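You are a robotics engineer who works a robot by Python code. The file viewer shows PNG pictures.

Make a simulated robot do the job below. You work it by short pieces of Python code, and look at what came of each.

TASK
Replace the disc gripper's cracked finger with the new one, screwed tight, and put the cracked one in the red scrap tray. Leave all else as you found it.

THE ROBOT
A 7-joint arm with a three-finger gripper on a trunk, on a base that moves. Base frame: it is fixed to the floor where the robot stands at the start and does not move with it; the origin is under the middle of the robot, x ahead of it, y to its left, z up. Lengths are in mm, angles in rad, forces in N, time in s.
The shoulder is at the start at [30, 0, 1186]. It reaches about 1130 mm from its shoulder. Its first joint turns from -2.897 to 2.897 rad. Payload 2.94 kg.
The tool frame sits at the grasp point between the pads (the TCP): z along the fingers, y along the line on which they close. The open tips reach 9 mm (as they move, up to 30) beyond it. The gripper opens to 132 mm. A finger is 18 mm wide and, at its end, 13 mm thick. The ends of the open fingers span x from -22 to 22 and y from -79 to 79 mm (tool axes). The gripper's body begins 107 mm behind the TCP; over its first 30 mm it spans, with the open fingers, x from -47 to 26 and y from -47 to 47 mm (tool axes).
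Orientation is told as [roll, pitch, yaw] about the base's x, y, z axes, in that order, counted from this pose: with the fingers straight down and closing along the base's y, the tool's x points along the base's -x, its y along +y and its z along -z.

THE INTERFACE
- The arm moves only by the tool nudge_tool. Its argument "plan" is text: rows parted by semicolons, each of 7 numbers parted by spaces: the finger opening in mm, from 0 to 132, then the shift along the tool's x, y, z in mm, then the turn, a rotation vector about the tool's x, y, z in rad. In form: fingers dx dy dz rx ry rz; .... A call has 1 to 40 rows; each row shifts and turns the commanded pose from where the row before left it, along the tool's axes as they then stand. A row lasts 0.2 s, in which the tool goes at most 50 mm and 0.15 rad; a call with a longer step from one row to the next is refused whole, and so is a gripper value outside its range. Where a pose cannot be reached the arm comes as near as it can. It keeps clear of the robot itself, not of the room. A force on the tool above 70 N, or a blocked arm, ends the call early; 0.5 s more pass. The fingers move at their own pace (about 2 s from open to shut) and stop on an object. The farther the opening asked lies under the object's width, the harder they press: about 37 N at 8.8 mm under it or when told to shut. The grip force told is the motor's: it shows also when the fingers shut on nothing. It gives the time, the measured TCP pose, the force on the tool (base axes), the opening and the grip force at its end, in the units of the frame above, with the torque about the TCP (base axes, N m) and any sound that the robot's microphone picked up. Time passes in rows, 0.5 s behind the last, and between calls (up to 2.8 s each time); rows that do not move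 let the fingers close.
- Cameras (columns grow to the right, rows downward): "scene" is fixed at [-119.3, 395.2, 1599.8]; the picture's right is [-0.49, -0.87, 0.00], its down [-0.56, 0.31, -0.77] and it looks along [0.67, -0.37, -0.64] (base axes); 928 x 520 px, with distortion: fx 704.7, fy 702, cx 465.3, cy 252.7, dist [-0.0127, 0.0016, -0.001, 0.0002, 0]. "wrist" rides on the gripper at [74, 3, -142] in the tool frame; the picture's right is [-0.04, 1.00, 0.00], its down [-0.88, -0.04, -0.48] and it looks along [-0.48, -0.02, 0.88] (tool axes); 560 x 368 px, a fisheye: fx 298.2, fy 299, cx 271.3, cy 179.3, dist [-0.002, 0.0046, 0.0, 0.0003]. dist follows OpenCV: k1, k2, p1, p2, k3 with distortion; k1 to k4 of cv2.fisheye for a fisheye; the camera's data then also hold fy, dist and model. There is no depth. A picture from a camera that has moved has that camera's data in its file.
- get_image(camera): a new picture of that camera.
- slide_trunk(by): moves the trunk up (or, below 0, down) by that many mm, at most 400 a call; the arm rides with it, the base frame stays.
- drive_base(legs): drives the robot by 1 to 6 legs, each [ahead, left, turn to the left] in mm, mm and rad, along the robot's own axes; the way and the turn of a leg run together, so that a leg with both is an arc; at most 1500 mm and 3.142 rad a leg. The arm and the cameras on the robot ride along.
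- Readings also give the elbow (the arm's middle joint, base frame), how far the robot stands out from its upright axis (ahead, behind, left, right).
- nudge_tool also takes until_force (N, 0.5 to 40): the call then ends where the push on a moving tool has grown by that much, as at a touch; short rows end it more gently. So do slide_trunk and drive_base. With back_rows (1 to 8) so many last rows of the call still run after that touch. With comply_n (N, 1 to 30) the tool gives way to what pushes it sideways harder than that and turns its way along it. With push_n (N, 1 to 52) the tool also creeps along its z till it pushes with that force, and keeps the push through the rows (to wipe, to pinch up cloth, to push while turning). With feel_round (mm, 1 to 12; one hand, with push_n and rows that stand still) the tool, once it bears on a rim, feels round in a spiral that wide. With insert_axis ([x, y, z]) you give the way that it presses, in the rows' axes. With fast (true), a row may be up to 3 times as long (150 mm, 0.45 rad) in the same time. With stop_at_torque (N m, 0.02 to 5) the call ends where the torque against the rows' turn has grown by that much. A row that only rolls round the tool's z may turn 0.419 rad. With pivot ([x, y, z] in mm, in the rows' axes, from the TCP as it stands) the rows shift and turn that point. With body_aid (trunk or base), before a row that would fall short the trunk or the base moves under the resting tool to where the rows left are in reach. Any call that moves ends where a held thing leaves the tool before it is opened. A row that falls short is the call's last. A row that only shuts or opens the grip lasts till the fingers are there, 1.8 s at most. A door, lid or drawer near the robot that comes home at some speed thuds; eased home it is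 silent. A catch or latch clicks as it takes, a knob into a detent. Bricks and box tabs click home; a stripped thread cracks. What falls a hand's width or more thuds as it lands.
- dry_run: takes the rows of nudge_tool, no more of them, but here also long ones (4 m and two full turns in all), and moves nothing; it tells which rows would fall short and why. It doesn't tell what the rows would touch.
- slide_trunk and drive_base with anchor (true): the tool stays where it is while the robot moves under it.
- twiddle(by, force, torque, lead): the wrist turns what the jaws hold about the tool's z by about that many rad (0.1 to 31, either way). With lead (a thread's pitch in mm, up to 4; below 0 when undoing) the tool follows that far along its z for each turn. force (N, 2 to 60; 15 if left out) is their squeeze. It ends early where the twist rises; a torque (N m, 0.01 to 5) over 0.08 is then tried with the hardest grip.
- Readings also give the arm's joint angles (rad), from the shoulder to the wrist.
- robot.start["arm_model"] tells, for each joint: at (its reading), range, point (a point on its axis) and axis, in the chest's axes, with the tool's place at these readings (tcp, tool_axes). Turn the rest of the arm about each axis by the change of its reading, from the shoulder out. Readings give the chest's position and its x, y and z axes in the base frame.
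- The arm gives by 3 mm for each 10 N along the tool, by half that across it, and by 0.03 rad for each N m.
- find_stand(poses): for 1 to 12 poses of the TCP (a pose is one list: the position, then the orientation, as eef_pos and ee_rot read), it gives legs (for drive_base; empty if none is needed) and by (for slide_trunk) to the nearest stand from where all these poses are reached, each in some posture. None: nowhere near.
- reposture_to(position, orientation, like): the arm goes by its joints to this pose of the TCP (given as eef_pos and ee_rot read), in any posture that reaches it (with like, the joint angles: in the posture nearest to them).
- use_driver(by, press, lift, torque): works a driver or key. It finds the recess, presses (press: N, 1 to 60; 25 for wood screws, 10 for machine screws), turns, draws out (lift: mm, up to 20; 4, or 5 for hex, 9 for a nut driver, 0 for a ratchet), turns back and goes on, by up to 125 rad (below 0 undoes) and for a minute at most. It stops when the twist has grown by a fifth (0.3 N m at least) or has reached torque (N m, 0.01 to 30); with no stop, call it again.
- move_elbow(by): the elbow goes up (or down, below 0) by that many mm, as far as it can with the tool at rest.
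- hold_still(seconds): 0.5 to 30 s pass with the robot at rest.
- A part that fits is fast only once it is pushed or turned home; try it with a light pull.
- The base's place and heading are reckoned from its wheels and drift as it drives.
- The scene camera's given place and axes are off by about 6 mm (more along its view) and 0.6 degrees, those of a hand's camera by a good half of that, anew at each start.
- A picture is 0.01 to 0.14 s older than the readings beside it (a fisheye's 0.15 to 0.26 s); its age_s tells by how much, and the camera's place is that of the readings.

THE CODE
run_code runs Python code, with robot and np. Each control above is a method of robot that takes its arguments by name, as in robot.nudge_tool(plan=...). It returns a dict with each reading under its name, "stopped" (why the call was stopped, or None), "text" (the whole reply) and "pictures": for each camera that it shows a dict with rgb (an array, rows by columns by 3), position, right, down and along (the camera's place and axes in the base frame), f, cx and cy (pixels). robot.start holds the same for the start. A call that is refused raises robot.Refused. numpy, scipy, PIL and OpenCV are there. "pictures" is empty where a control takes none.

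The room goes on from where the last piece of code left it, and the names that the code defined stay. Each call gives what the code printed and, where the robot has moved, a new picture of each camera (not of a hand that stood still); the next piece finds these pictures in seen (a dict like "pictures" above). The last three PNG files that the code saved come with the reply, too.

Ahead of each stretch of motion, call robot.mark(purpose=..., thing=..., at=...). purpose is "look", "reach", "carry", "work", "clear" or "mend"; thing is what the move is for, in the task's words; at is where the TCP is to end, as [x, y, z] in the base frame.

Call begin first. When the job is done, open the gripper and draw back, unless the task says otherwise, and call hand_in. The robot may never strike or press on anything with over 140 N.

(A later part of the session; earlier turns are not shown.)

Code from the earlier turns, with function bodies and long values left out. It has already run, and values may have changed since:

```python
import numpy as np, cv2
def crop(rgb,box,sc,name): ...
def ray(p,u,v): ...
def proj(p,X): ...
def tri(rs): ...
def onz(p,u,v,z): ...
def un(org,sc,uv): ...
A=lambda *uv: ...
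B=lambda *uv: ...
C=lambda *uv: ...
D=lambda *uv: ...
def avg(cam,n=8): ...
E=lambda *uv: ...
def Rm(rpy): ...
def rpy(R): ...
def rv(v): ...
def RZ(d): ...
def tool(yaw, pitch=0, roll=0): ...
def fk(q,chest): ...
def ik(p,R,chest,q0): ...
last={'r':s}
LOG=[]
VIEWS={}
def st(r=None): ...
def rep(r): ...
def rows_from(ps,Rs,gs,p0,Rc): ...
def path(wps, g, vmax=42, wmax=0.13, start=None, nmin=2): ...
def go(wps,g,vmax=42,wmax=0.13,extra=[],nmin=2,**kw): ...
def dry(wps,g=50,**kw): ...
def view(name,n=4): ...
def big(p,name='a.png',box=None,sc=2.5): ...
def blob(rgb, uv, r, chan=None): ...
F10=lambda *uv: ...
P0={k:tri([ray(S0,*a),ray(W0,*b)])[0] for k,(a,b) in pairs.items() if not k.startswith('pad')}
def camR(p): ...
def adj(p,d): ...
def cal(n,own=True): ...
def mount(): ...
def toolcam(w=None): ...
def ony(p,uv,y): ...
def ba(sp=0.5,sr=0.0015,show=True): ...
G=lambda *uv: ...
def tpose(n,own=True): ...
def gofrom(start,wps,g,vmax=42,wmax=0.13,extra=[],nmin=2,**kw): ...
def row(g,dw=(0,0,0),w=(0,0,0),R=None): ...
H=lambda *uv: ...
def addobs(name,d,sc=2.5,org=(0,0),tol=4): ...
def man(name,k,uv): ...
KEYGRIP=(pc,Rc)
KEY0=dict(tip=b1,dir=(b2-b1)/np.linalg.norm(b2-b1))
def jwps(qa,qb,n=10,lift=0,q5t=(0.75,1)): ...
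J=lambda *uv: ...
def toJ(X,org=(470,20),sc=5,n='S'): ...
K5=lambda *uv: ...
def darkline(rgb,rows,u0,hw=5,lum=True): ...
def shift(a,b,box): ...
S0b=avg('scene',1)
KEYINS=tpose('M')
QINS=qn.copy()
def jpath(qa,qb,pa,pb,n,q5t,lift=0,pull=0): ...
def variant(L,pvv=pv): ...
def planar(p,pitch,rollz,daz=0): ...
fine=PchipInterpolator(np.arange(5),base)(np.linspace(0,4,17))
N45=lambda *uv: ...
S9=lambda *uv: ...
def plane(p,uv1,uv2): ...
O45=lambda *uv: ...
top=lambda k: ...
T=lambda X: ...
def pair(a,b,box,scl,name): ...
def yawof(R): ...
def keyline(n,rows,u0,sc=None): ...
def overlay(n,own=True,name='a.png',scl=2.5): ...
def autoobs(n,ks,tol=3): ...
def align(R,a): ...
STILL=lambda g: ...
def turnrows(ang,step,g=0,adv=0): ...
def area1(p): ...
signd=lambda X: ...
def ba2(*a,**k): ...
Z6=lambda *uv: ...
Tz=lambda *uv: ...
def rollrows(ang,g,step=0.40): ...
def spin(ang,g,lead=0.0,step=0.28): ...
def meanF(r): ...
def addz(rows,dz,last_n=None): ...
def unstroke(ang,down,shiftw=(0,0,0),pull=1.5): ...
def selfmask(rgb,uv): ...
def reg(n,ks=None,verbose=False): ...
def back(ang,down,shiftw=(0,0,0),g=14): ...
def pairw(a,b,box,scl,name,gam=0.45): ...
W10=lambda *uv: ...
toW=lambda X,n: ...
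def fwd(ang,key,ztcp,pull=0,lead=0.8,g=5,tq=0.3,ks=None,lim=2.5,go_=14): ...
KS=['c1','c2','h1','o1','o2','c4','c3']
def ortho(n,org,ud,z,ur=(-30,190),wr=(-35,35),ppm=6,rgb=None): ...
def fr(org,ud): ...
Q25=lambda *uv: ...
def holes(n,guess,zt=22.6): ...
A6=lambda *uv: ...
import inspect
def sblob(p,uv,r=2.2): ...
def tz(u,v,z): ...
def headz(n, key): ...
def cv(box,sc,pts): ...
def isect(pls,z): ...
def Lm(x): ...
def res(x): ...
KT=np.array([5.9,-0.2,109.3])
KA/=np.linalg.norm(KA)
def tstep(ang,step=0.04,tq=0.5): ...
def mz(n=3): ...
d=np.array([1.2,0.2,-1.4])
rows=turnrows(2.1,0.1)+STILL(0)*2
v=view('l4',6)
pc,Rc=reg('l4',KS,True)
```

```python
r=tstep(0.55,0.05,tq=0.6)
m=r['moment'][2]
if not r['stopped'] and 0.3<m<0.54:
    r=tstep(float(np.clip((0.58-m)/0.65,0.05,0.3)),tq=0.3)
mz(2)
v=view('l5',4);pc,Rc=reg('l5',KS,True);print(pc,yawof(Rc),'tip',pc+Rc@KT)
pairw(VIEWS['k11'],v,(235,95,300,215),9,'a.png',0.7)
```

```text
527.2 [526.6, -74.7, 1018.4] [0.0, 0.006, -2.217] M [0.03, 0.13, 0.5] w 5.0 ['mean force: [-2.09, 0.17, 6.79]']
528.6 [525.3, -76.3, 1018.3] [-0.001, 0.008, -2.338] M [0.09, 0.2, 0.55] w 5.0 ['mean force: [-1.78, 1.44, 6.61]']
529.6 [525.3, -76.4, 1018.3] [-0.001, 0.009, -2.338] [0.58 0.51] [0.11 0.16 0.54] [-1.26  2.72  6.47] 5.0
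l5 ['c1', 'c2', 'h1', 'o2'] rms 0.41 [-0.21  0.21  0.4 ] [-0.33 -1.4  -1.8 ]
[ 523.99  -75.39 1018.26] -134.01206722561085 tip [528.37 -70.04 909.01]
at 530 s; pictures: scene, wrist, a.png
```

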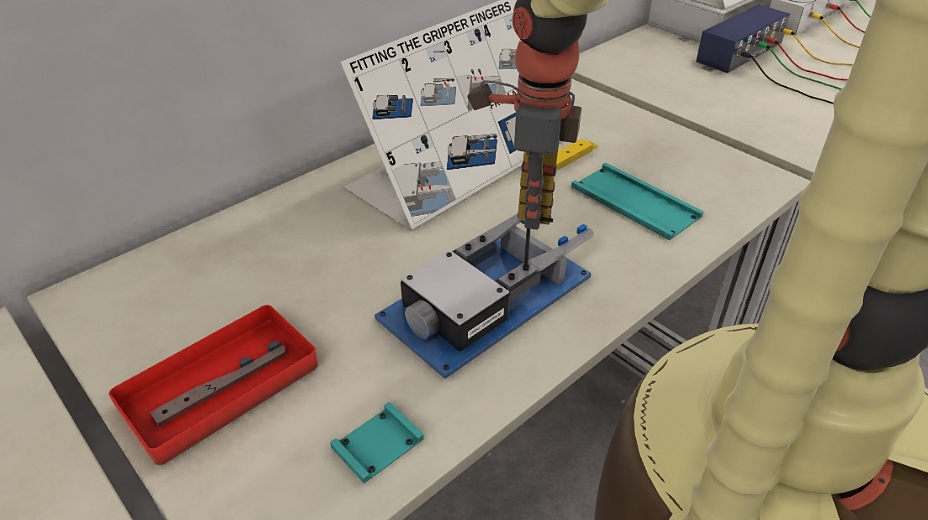

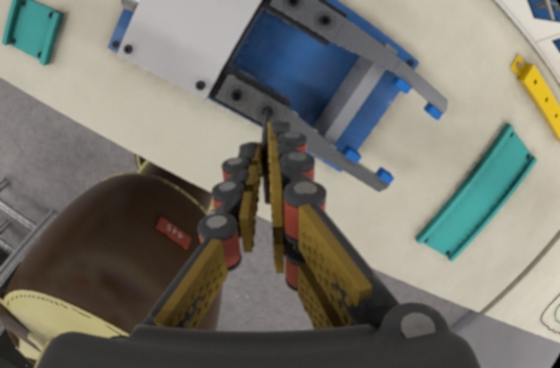

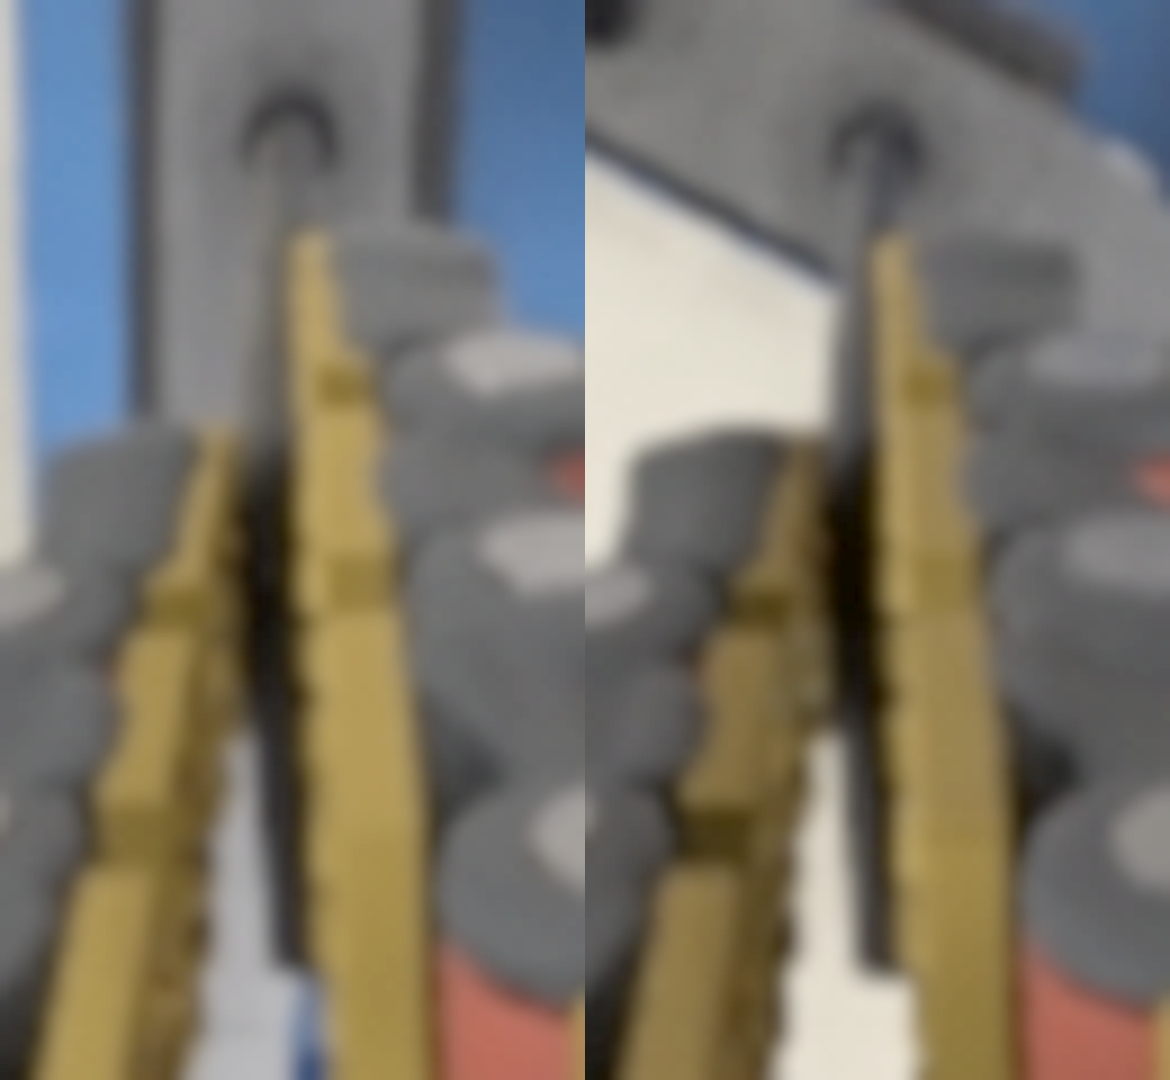

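```python
r=tstep(0.08,tq=0.3);mz(2)
for f in [planar,jwps]:
    lines,n=inspect.findsource(f)
    print(f.__code__.co_filename);print(''.join(lines));print('-----')
np.set_printoptions(linewidth=200,suppress=True,precision=2)
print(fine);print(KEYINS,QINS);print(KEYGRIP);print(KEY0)
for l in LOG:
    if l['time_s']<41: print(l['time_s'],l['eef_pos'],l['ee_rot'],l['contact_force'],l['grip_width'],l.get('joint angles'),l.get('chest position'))
```

```text
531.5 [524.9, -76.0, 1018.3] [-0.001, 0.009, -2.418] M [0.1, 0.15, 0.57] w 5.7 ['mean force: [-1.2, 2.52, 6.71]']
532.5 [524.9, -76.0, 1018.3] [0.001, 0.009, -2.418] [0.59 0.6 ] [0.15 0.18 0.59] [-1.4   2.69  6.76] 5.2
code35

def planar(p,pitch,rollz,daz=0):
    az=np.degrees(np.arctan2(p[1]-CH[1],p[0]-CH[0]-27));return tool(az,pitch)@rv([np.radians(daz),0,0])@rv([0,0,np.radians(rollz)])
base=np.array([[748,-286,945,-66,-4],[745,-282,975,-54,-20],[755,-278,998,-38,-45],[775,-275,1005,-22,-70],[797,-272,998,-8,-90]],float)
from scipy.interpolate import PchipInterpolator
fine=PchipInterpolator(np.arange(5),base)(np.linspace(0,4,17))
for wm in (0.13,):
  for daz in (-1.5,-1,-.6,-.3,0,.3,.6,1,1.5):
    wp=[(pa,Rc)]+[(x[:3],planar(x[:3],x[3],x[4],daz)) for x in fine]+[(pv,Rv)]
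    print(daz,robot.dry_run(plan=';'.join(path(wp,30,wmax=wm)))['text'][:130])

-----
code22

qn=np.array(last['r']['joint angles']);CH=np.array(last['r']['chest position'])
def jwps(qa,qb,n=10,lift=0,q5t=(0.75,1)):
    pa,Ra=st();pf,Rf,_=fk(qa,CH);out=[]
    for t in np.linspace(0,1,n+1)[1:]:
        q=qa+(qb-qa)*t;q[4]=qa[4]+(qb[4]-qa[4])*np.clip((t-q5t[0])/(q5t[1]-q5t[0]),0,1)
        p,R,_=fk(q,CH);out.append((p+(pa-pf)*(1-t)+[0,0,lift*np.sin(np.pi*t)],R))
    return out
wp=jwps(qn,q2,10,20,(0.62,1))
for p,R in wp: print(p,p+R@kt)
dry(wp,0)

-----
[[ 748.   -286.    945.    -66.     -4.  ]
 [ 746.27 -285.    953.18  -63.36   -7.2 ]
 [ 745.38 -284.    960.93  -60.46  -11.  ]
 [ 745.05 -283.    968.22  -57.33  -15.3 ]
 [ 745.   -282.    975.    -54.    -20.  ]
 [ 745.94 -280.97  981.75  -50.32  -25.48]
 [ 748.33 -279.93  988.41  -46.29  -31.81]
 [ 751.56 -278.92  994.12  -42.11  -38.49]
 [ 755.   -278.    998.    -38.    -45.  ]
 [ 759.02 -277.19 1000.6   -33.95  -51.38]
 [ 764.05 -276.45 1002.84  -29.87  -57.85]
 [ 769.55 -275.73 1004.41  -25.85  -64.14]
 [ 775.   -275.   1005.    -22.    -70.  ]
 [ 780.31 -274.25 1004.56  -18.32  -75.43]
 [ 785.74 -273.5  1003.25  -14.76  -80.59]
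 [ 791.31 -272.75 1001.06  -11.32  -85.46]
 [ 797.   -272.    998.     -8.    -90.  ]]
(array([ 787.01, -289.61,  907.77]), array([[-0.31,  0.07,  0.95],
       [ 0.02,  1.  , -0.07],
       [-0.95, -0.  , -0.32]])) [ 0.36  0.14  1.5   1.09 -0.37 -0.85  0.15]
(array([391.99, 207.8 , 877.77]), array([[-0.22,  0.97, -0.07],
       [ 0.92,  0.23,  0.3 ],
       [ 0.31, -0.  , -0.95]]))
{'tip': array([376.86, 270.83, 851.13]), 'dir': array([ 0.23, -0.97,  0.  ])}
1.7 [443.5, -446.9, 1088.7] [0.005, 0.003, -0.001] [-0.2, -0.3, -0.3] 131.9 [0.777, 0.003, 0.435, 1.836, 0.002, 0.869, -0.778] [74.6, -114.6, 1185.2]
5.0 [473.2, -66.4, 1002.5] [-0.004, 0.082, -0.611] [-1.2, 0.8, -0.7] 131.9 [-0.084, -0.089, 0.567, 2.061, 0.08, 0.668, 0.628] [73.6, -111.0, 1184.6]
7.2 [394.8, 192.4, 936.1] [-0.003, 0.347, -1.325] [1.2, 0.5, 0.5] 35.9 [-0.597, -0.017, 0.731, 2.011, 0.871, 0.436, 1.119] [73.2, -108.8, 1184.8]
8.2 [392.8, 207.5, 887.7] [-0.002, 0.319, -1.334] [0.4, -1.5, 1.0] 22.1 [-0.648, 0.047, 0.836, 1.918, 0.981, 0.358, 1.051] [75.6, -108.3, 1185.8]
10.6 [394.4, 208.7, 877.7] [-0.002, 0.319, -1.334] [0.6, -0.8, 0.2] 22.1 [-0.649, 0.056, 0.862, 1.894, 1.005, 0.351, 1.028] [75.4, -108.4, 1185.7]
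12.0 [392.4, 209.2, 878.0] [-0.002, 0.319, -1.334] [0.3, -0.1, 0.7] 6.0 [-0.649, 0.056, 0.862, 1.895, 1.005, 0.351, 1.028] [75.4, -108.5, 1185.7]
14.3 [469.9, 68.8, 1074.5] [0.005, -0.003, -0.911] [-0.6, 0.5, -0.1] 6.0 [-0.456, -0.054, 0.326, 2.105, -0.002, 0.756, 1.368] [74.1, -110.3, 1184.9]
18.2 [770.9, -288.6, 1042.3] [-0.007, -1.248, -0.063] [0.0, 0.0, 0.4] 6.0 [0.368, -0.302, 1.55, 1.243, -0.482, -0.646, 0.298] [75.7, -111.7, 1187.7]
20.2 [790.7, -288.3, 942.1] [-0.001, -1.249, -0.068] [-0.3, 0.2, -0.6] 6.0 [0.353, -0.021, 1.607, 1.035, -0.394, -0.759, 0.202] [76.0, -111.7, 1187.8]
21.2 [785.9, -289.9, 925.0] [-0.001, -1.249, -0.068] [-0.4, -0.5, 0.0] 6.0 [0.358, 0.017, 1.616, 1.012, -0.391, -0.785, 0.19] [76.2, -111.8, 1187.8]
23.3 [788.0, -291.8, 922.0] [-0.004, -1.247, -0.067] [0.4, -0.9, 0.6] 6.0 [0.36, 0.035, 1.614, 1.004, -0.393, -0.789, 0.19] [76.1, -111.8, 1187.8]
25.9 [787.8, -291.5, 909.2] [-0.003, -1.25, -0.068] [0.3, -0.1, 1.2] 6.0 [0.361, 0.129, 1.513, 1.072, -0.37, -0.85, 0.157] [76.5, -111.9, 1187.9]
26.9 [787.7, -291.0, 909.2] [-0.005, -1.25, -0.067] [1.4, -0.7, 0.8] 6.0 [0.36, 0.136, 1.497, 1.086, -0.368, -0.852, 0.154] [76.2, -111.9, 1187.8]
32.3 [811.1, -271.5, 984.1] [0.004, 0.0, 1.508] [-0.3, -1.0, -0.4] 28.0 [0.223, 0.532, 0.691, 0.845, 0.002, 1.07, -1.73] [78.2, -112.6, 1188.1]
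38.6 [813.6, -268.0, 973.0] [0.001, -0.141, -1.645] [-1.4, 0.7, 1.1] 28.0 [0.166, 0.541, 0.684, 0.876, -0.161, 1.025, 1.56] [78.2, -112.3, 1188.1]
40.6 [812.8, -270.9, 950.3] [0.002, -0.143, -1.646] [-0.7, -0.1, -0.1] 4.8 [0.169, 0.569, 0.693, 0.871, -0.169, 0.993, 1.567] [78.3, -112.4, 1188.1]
at 532 s; pictures: scene, wrist
```

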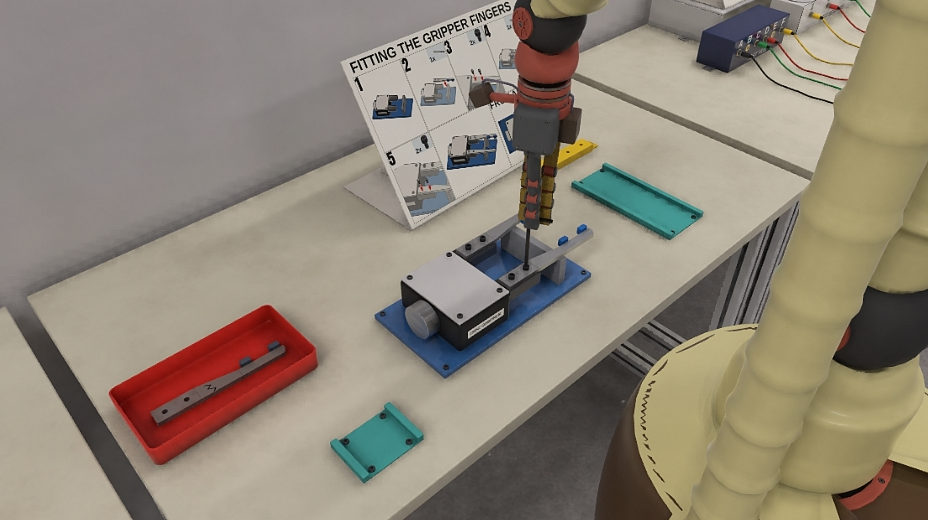

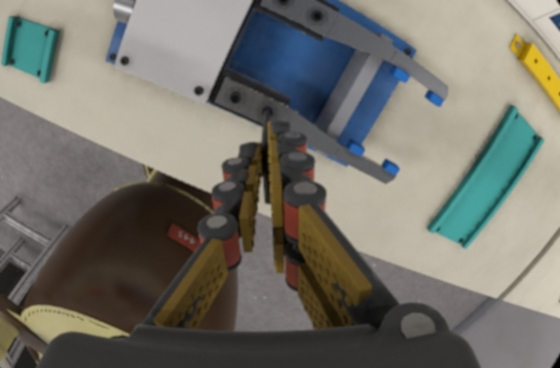

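```python
robot.mark(purpose='carry',thing='hex key',at=[811,-285,951])
r=rep(robot.nudge_tool(plan=';'.join(turnrows(-0.09,0.045,adv=-1.5)+['0 0 0 -%.1f 0 0 0'%z for z in (2,4,6)]),pivot=list(KT)))
KT=np.array([5.0,-0.3,108.4]);KA=KT-np.array([6.4,0,15]);KA/=np.linalg.norm(KA)
p,R=st()
Rt=align(tool(86),KA);pt=np.r_[P0['y1'][:2],859.5]-Rt@KT;print(pt)
wps=[((560,-105,1050),tool(-105)),((690,-220,1050),tool(-10)),((795,-278,1010),tool(72)),(pt+(0,0,13),Rt)]
rows=path(wps,0,42,0.2)+[row(0,(0,0,-z),R=Rt) for z in (5,4,2.5,1.5)]+STILL(0)*2
rows0=path(wps,0,42,0.13);t=robot.dry_run(plan=';'.join(rows))['text'];print(len(rows),t)
if t.startswith('every row'):
    r=rep(robot.nudge_tool(plan=';'.join(rows),fast=True))
    v=view('m1',6);pc,Rc=reg('m1',['y2','y3','y4','r3'],True);print(pc,rpy(Rc),'tip',pc+Rc@KT,'target',P0['y1'],Rc@KA)
    big(v,'a.png',(235,80,315,140),14)
    big(v['scene'],'b.png',(510,110,580,190),10)
    pairw(S0b,v['scene'],(455,220,565,300),6,'c.png')
```

```text
t 533.9 pos [523.6, -76.0, 1030.0] rot [0.008, 0.012, -2.348] F [0.1, -0.4, 0.7] M [0.0, 0.01, -0.01] w 4.7 gf 35.6 stop None
   | joints allow a turn about the tool's z of: [0.524, -5.411]
[ 811.75 -284.18  967.81]
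28 every row is in reach
t 540.2 pos [814.7, -282.5, 965.4] rot [0.01, 0.02, 1.504] F [0.3, 0.0, 0.3] M [-0.01, -0.01, -0.02] w 4.7 gf 35.6 stop None
   | mean force: [0.22, -0.1, -0.3]
   | joints allow a turn about the tool's z of: [4.712, -1.222]
m1 ['y2', 'y3'] rms 0.10 [-0.2  -0.64 -0.97] [ 2.32 -0.43 -0.35]
[ 812.07 -282.69  966.16] [0.01 0.02 1.5 ] tip [ 810.87 -289.61  857.87] target [ 811.24 -290.79  855.62] [-0.01 -0.   -1.  ]
at 540 s; pictures: scene, wrist, a.png, b.png, c.png
```

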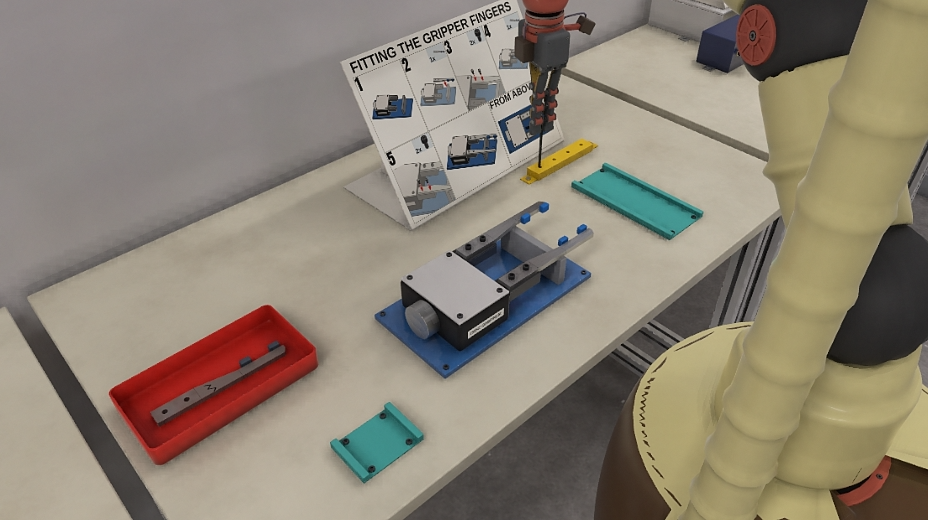

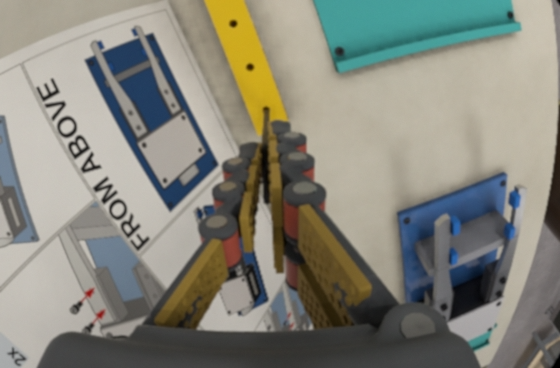

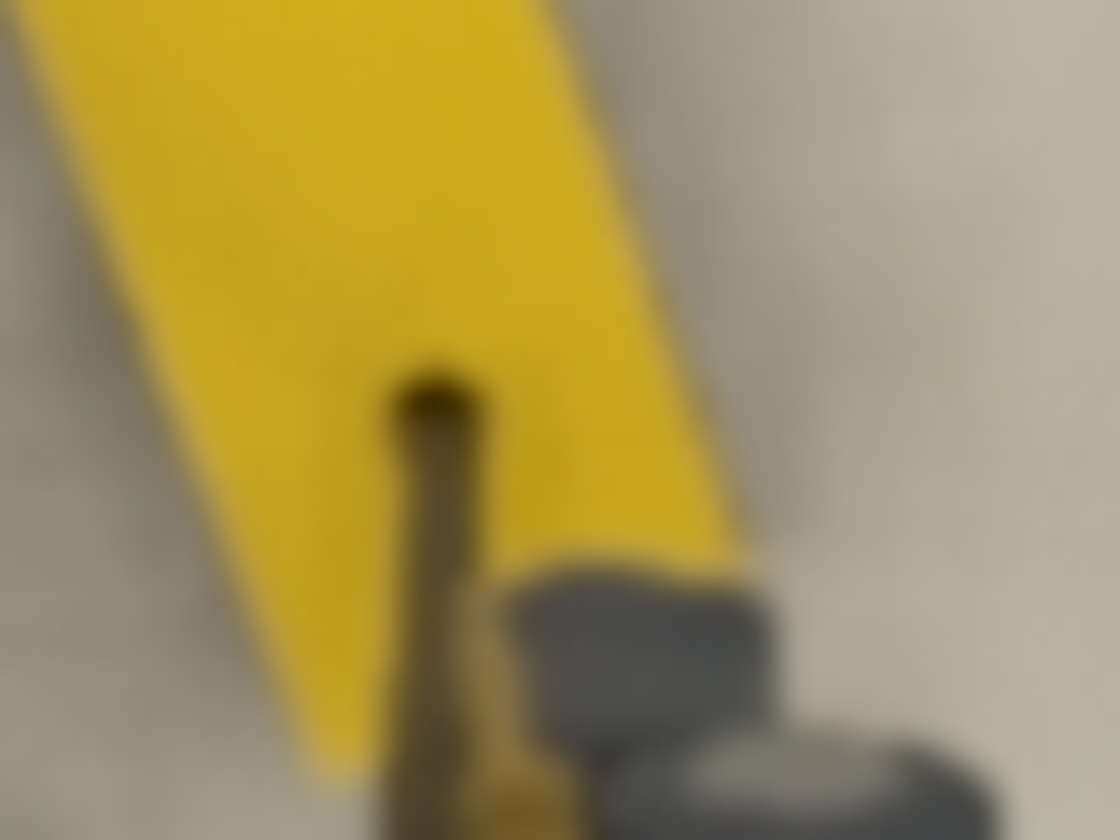

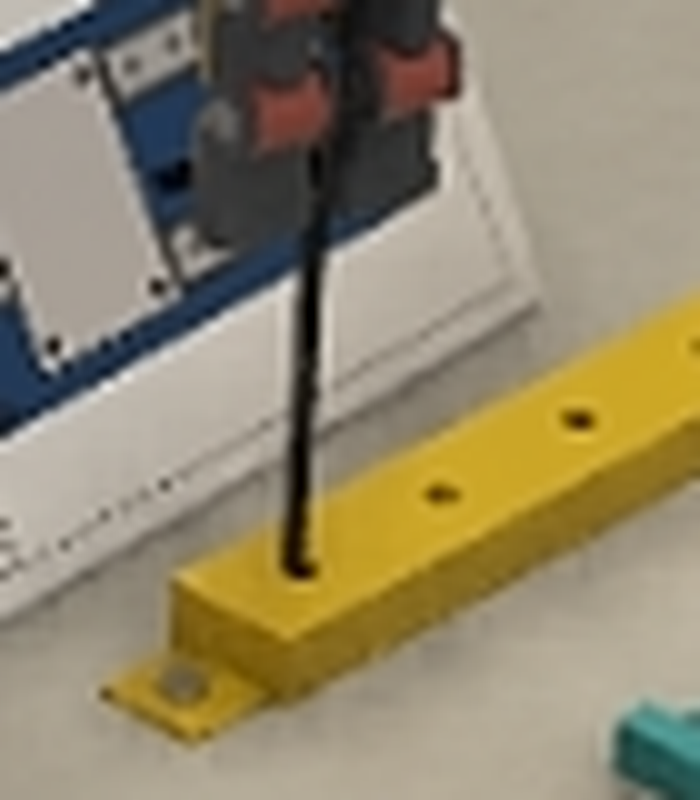

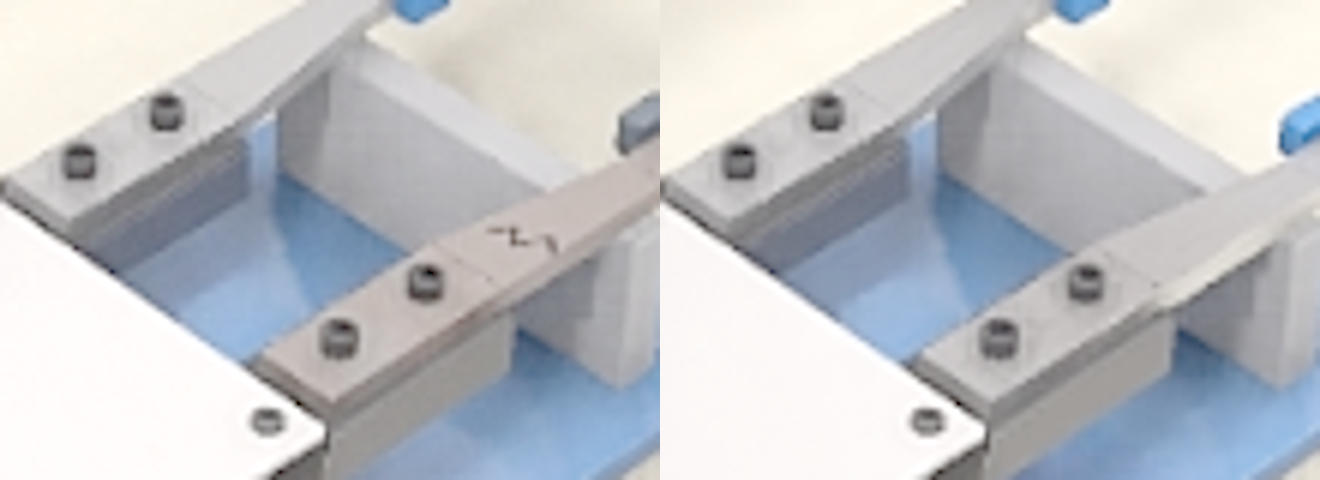

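```python
rows=[row(0,(0.15,-0.45,-0.2))]*2+STILL(0)+[row(0,(0,0,-z)) for z in (0.8,0.8,0.8,1,1.2,1.5,1.5,1.5,1.5,1.3,1,1,0.8,0.8)]+STILL(0)*2
r=rep(robot.nudge_tool(plan=';'.join(rows),until_force=3.5))
v=view('m2',6);pc,Rc=reg('m2',['y2','y3','y4','r3'],True);print(pc,rpy(Rc),'tip',pc+Rc@KT,'target',P0['y1'],Rc@KA)
big(v,'a.png',(235,80,315,140),14)
```

```text
t 542.4 pos [815.0, -282.2, 964.1] rot [0.01, 0.02, 1.504] F [0.7, -0.2, 0.1] M [0.01, -0.01, -0.01] w 4.7 gf 35.4 stop stopped in row 8: the force on the tool changed by as much as was asked; the commanded pose now lies on the row's line, as far along as the tool got
   | joints allow a turn about the tool's z of: [4.712, -1.222]
   | stopped in row 8: the force on the tool changed by as much as was asked; the commanded pose now lies on the row's line, as far along as the tool got
m2 ['y2', 'y3'] rms 0.09 [ 0.04  0.21 -0.3 ] [-0.12  0.02 -0.01]
[ 813.82 -281.88  964.33] [0.01 0.02 1.5 ] tip [ 812.7  -288.55  856.02] target [ 811.24 -290.79  855.62] [-0.01 -0.   -1.  ]
at 542 s; pictures: scene, wrist, a.png
```

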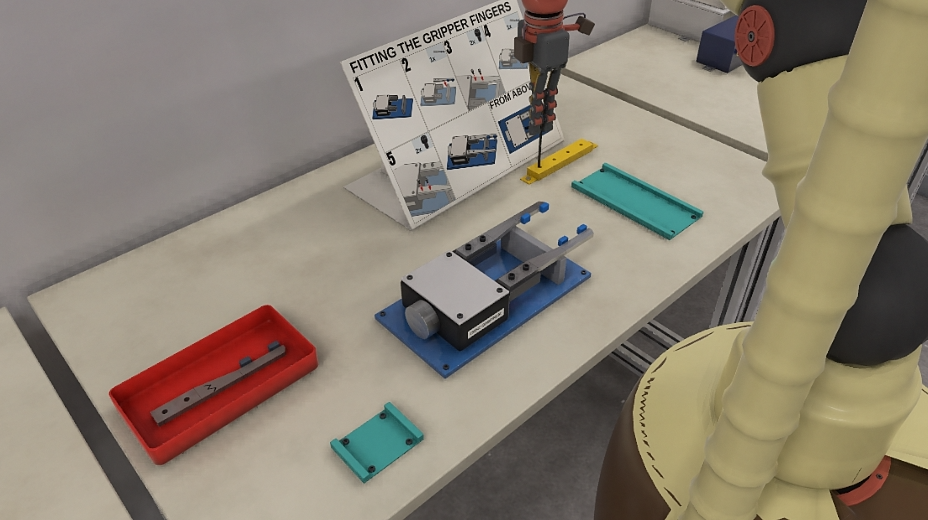

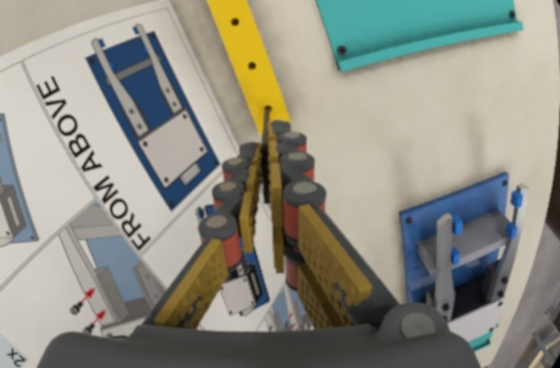

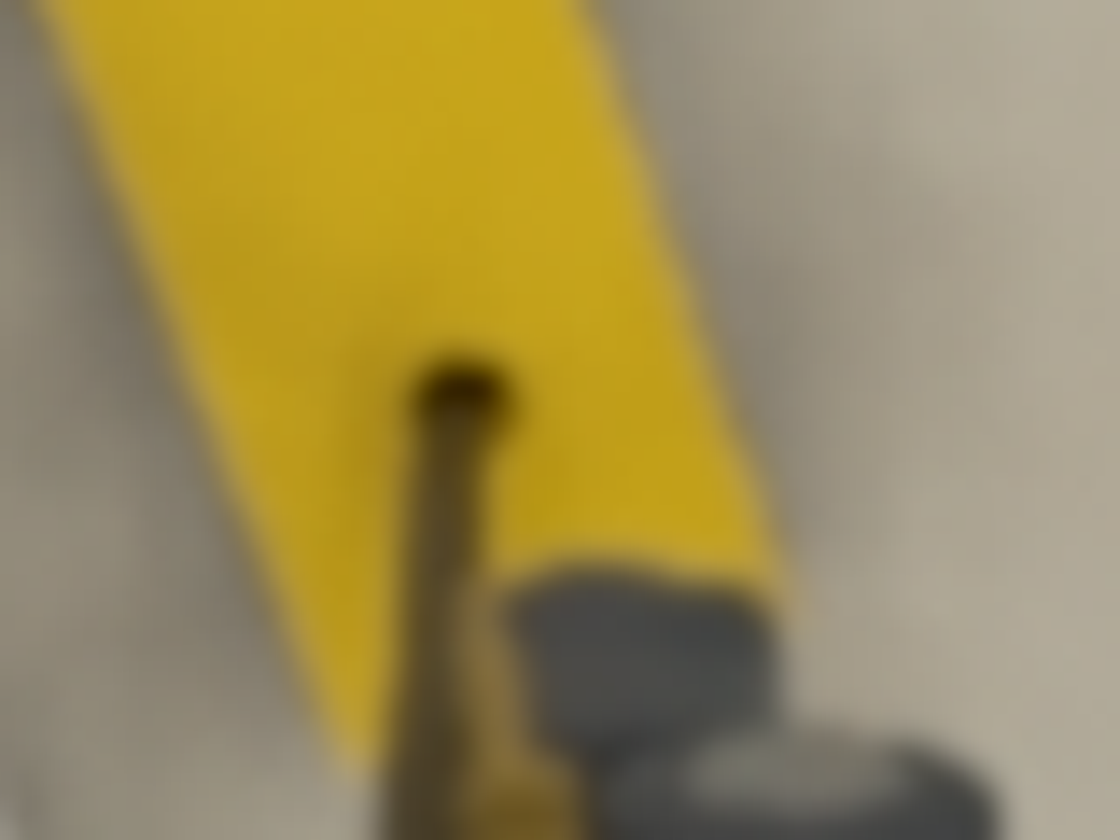

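```python
rows=[row(0,(-0.3,-0.5,0.6)),row(0,(-0.3,-0.6,0.3)),row(0,(-0.3,-0.6,0)),row(0,(-0.2,-0.5,-0.3))]+STILL(0)*2
r=rep(robot.nudge_tool(plan=';'.join(rows)))
v=view('m3',6);pc,Rc=reg('m3',['y2','y3','y4','r3'],True);print(pc,rpy(Rc),'tip',pc+Rc@KT,'target',P0['y1'],Rc@KA)
big(v,'a.png',(235,80,315,140),14)
```

```text
t 543.7 pos [812.2, -284.1, 965.0] rot [0.01, 0.02, 1.504] F [0.1, 0.4, -0.3] M [0.0, 0.02, 0.0] w 4.7 gf 35.4 stop None
   | mean force: [-0.35, 0.25, -0.66]
   | joints allow a turn about the tool's z of: [4.712, -1.222]
m3 ['y2', 'y3'] rms 0.06 [-0.23  0.28 -0.17] [-0.37 -0.43 -0.41]
[ 812.33 -283.41  964.32] [0.01 0.02 1.5 ] tip [ 811.11 -290.09  856.02] target [ 811.24 -290.79  855.62] [-0.01 -0.   -1.  ]
at 544 s; pictures: scene, wrist, a.png
```

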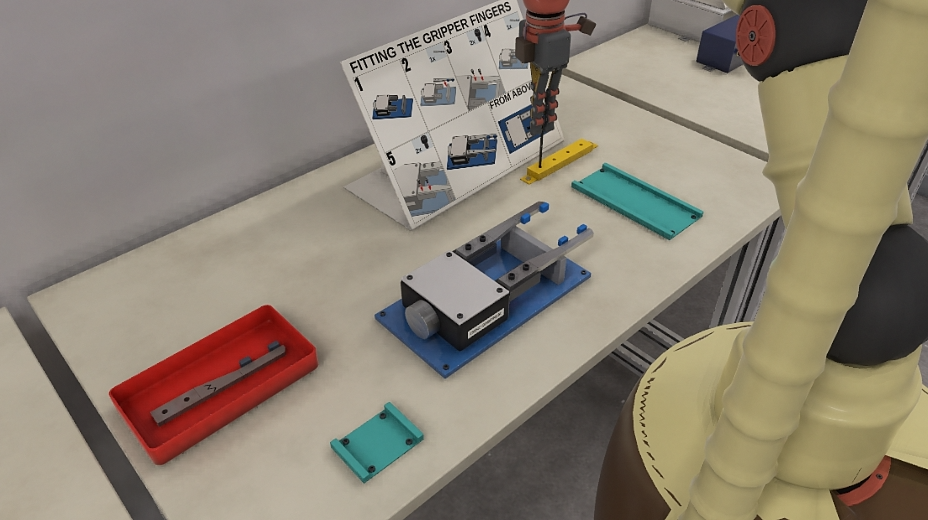

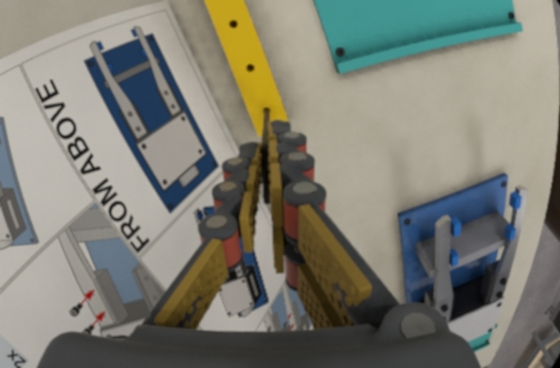

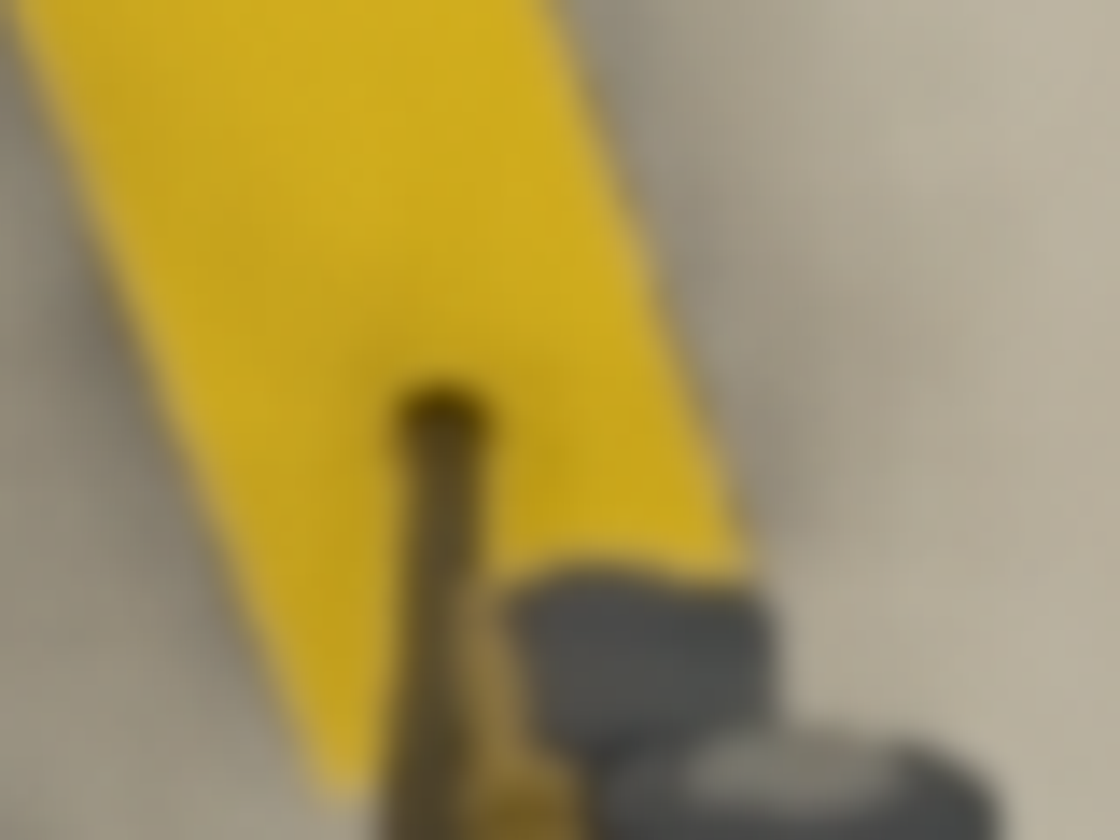

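```python
rows=[row(0,(0,-0.35,-0.3))]*2+[row(0,(0,0,-z)) for z in (0.6,0.8,1,1.2,1.5,1.5,1.5,1.5,1.3,1,0.8,0.8,0.6)]+STILL(0)*2
r=rep(robot.nudge_tool(plan=';'.join(rows),until_force=3.5))
v=view('m4',6);pc,Rc=reg('m4',['y2','y3','y4','r3'],True);print(pc,rpy(Rc),'tip',pc+Rc@KT,'target',P0['y1'],Rc@KA)
big(v,'a.png',(235,80,315,140),14)
```

```text
t 547.1 pos [813.4, -286.7, 950.8] rot [0.01, 0.02, 1.504] F [-0.7, 0.4, 1.3] M [0.01, 0.0, -0.01] w 4.7 gf 35.7 stop stopped in row 15: the force on the tool changed by as much as was asked; the commanded pose now lies on the row's line, as far along as the tool got
   | joints allow a turn about the tool's z of: [4.712, -1.222]
   | stopped in row 15: the force on the tool changed by as much as was asked; the commanded pose now lies on the row's line, as far along as the tool got
m4 ['y2', 'y3'] rms 0.06 [ 0.19  0.19 -0.11] [-0.23  0.54 -0.29]
[ 811.42 -284.97  951.9 ] [0.01 0.02 1.5 ] tip [ 810.2  -291.84  843.61] target [ 811.24 -290.79  855.62] [-0.01 -0.   -1.  ]
at 547 s; pictures: scene, wrist, a.png
```

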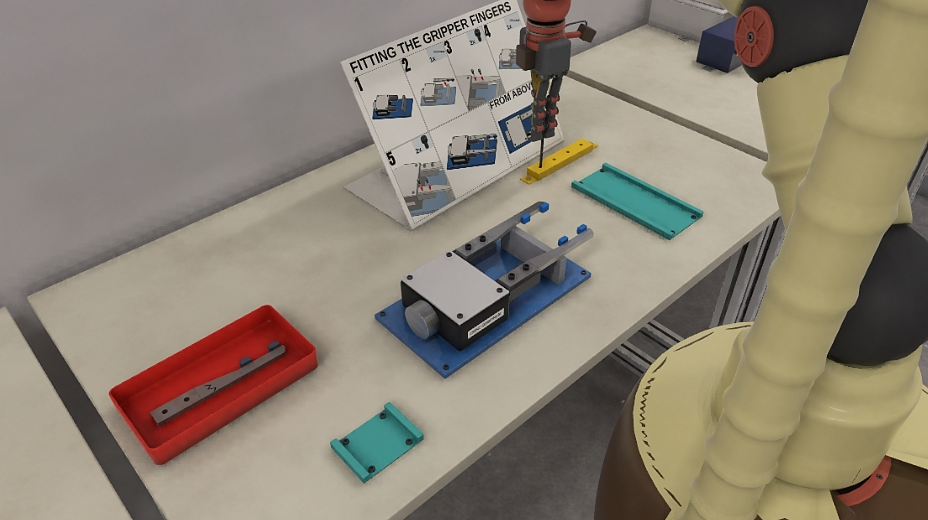

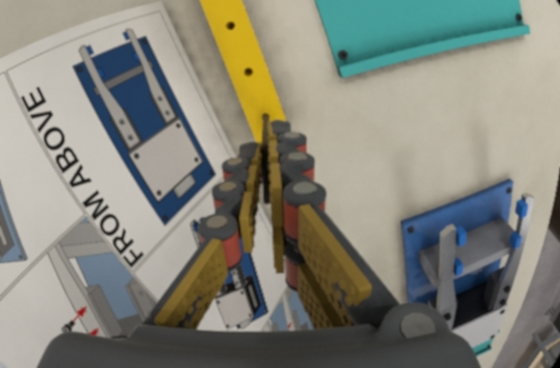

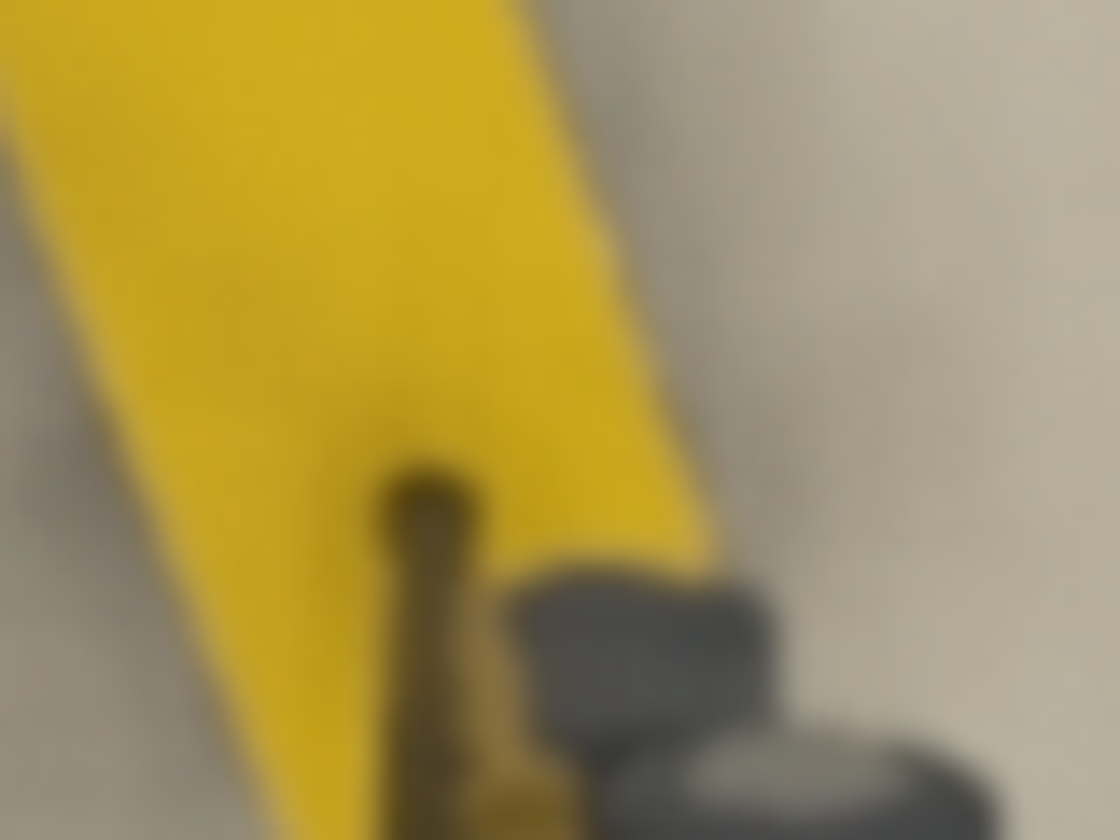

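```python
robot.mark(purpose='clear',thing='hex key',at=[811,-280,986])
r=rep(robot.nudge_tool(plan=';'.join(['14 0 0 0 0 0 0','26 0 0 0 0 0 0']+[row(26,(0,y,z)) for y,z in ((0,3),(0,7),(1,11),(1,9),(1,5))]+STILL(26))))
v=view('m5',6);pc,Rc=reg('m5',['y2','y3','y4','r3'],True);print(pc,rpy(Rc))
big(v,'a.png',(200,80,340,260),6)
big(v['scene'],'b.png',(500,100,580,190),10)
print([ (k,VIEWS[k]['tcp']) for k in 'ABCDEFGHIJKLMNO'])
```

```text
t 549.8 pos [812.7, -285.1, 985.8] rot [0.012, 0.018, 1.504] F [-0.1, 1.3, -0.1] M [0.01, 0.0, 0.02] w 25.9 gf 0.1 stop None
   | joints allow a turn about the tool's z of: [4.712, -1.222]
m5 ['y2', 'y3'] rms 0.07 [ 0.47 -0.07 -0.27] [0.43 0.9  0.49]
[ 811.29 -282.87  985.04] [0.01 0.02 1.5 ]
[('A', array([ 443.5, -446.9, 1088.7])), ('B', array([ 473.2,  -66.4, 1002.5])), ('C', array([394.8, 192.4, 936.1])), ('D', array([392.8, 207.5, 887.7])), ('E', array([394.4, 208.7, 877.7])), ('F', array([392.4, 209.2, 878. ])), ('G', array([ 469.9,   68.8, 1074.5])), ('H', array([ 770.9, -288.6, 1042.3])), ('I', array([ 790.7, -288.3,  942.1])), ('J', array([ 785.9, -289.9,  925. ])), ('K', array([ 788. , -291.8,  922. ])), ('L', array([ 787.8, -291.5,  909.2])), ('M', array([ 787.7, -291. ,  909.2])), ('N', array([ 811.1, -271.5,  984.1])), ('O', array([ 813.6, -268. ,  973. ]))]
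at 550 s; pictures: scene, wrist, a.png, b.png
```

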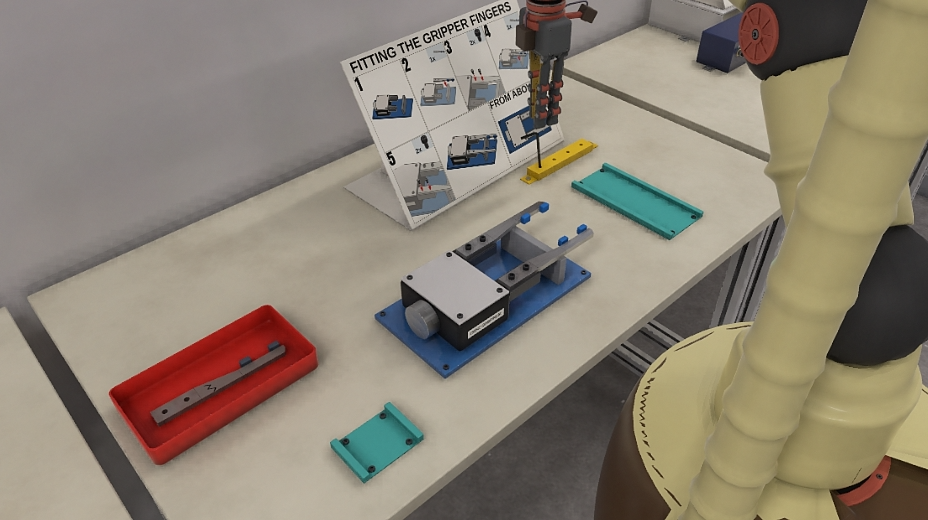

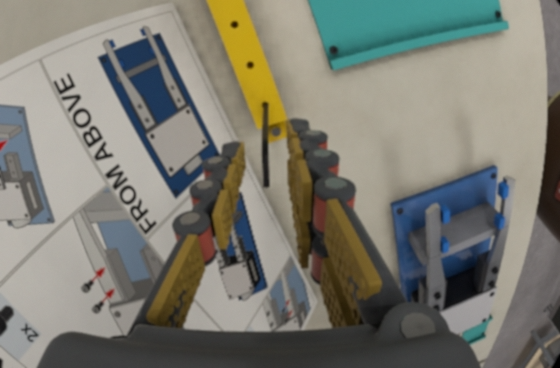

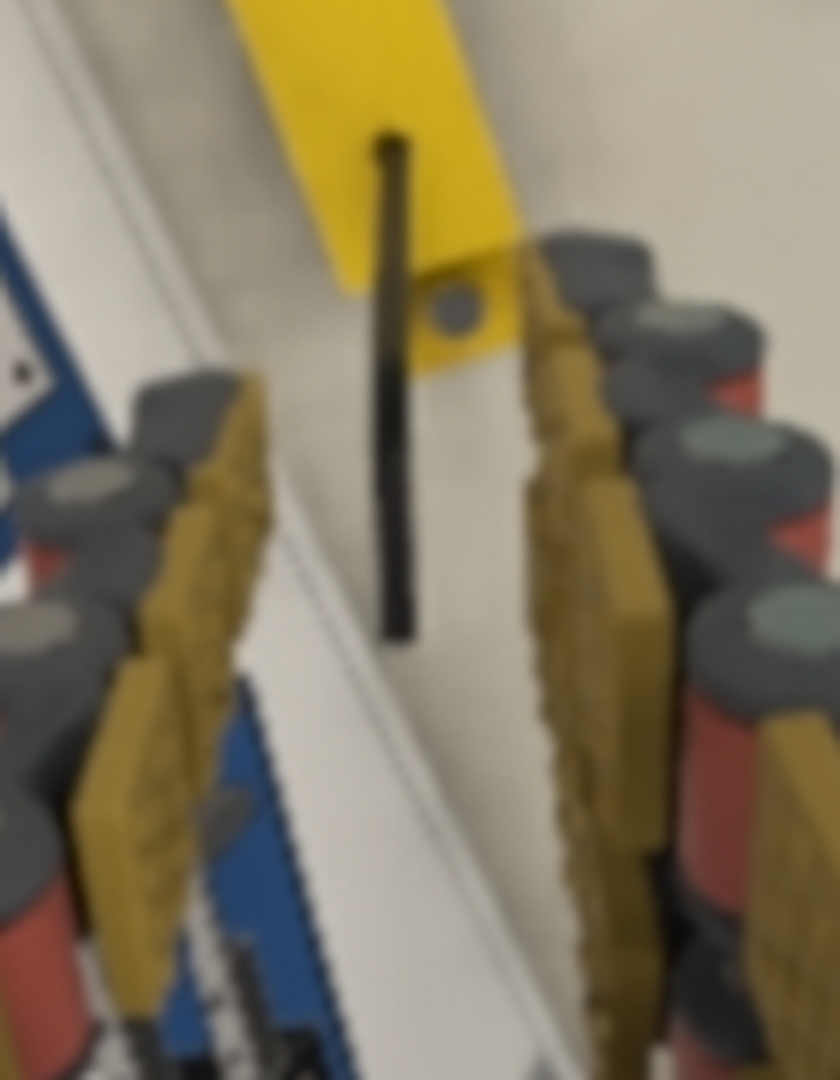

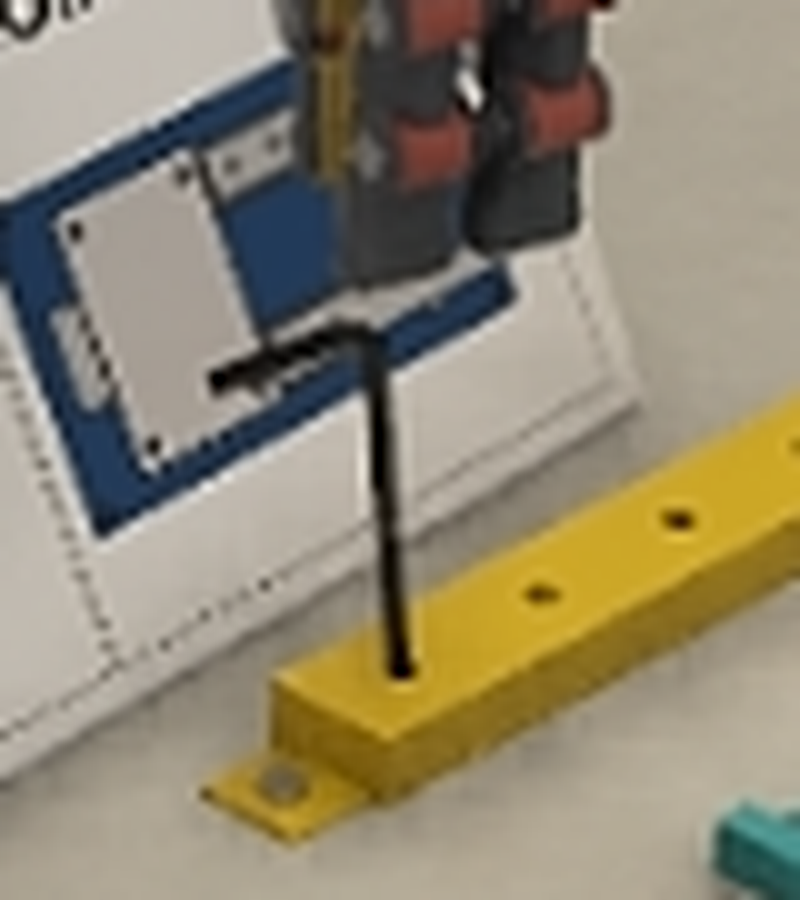

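```python
C_=cv((200,80),6,[(392,170),(390,370),(393,450),(399,633)])
sc=v['scene'];L=np.vstack([darkline(sc['rgb'],[r_],537.3+(r_-140)*0.09,4) for r_ in range(141,162)]);cf=np.polyfit(L[:,1],L[:,0],1)
pls=[plane(cal('m5'),C_[0],C_[1]),plane(cal('S'),(np.polyval(cf,141),141),(np.polyval(cf,161),161))]
Kb,_=isect(pls,855.5);Kt,_=isect(pls,930);kax=(Kt-Kb)/np.linalg.norm(Kt-Kb);print(Kb,Kt,np.degrees(np.arccos(kax[2])),np.degrees(np.arctan2(kax[1],kax[0])))
E_=tri([ray(cal('m5'),*C_[3]),ray(cal('S'),*cv((500,100),10,[(215,383)])[0])]);print(E_)
bend=Kb+kax*79.5;sd=E_[0]-bend;print(bend,np.degrees(np.arctan2(sd[1],sd[0])),np.linalg.norm(sd))
print(last['r']['joint angles'],last['r']['chest position'])
CH=np.array(last['r']['chest position'])
Ry=KEYINS[1]
# pre-grasp
pgr=np.array([788.5,-283.5,906.5]);ppre=pgr-Ry[:,2]*24
p,R=st()
for daz in (-1,-.6,-.3,0,.3,.6,1):
    wp=[(x[:3],planar(x[:3],x[3],x[4],daz)) for x in fine[::-1]]+[(np.array([755,-284,924.]),Ry),(ppre,Ry)]
    rows=path(wp,36,wmax=0.13);print(daz,len(rows),robot.dry_run(plan=';'.join(rows))['text'][:200])
big(VIEWS['M'],'a.png',None,2.5);big(VIEWS['F'],'b.png',None,2.5);big(VIEWS['D'],'c.png',None,2.5)
```

```text
[ 811.72 -290.29  855.5 ] [ 812.35 -279.81  930.  ] 8.018665033678335 86.57005428905991
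(array([ 815.09, -247.12,  929.1 ]), [0.1, 0.1])
[ 812.39 -279.22  934.22] 85.18577036874214 32.615616773598475
[0.234, 0.677, 0.353, 1.089, -0.019, 1.025, -1.726] [78.8, -113.3, 1184.2]
-1 20 would fall short: row 13, 14, 15 (row 13: joint 3 at its end (1 is at the shoulder); short by 5.0 mm and 0.087 rad; another posture of the arm reaches the last pose; with body_aid the robot looks for 
-0.6 20 would fall short: row 13, 14, 15 (row 13: joint 3 at its end (1 is at the shoulder); short by 5.0 mm and 0.087 rad; another posture of the arm reaches the last pose; with body_aid the robot looks for 
-0.3 20 would fall short: row 13, 14, 15 (row 13: joint 3 at its end (1 is at the shoulder); short by 5.0 mm and 0.105 rad; another posture of the arm reaches the last pose; with body_aid the robot looks for 
0 20 every row is in reach
0.3 20 every row is in reach
0.6 20 every row is in reach
1 20 would fall short: row 13, 15, 16, 17, 18, 19 (row 13: joint 3 at its end (1 is at the shoulder); short by 7.0 mm and 0.122 rad; another posture of the arm reaches the last pose; with body_aid the robo
at 550 s; pictures: scene, wrist, a.png, b.png, c.png
```

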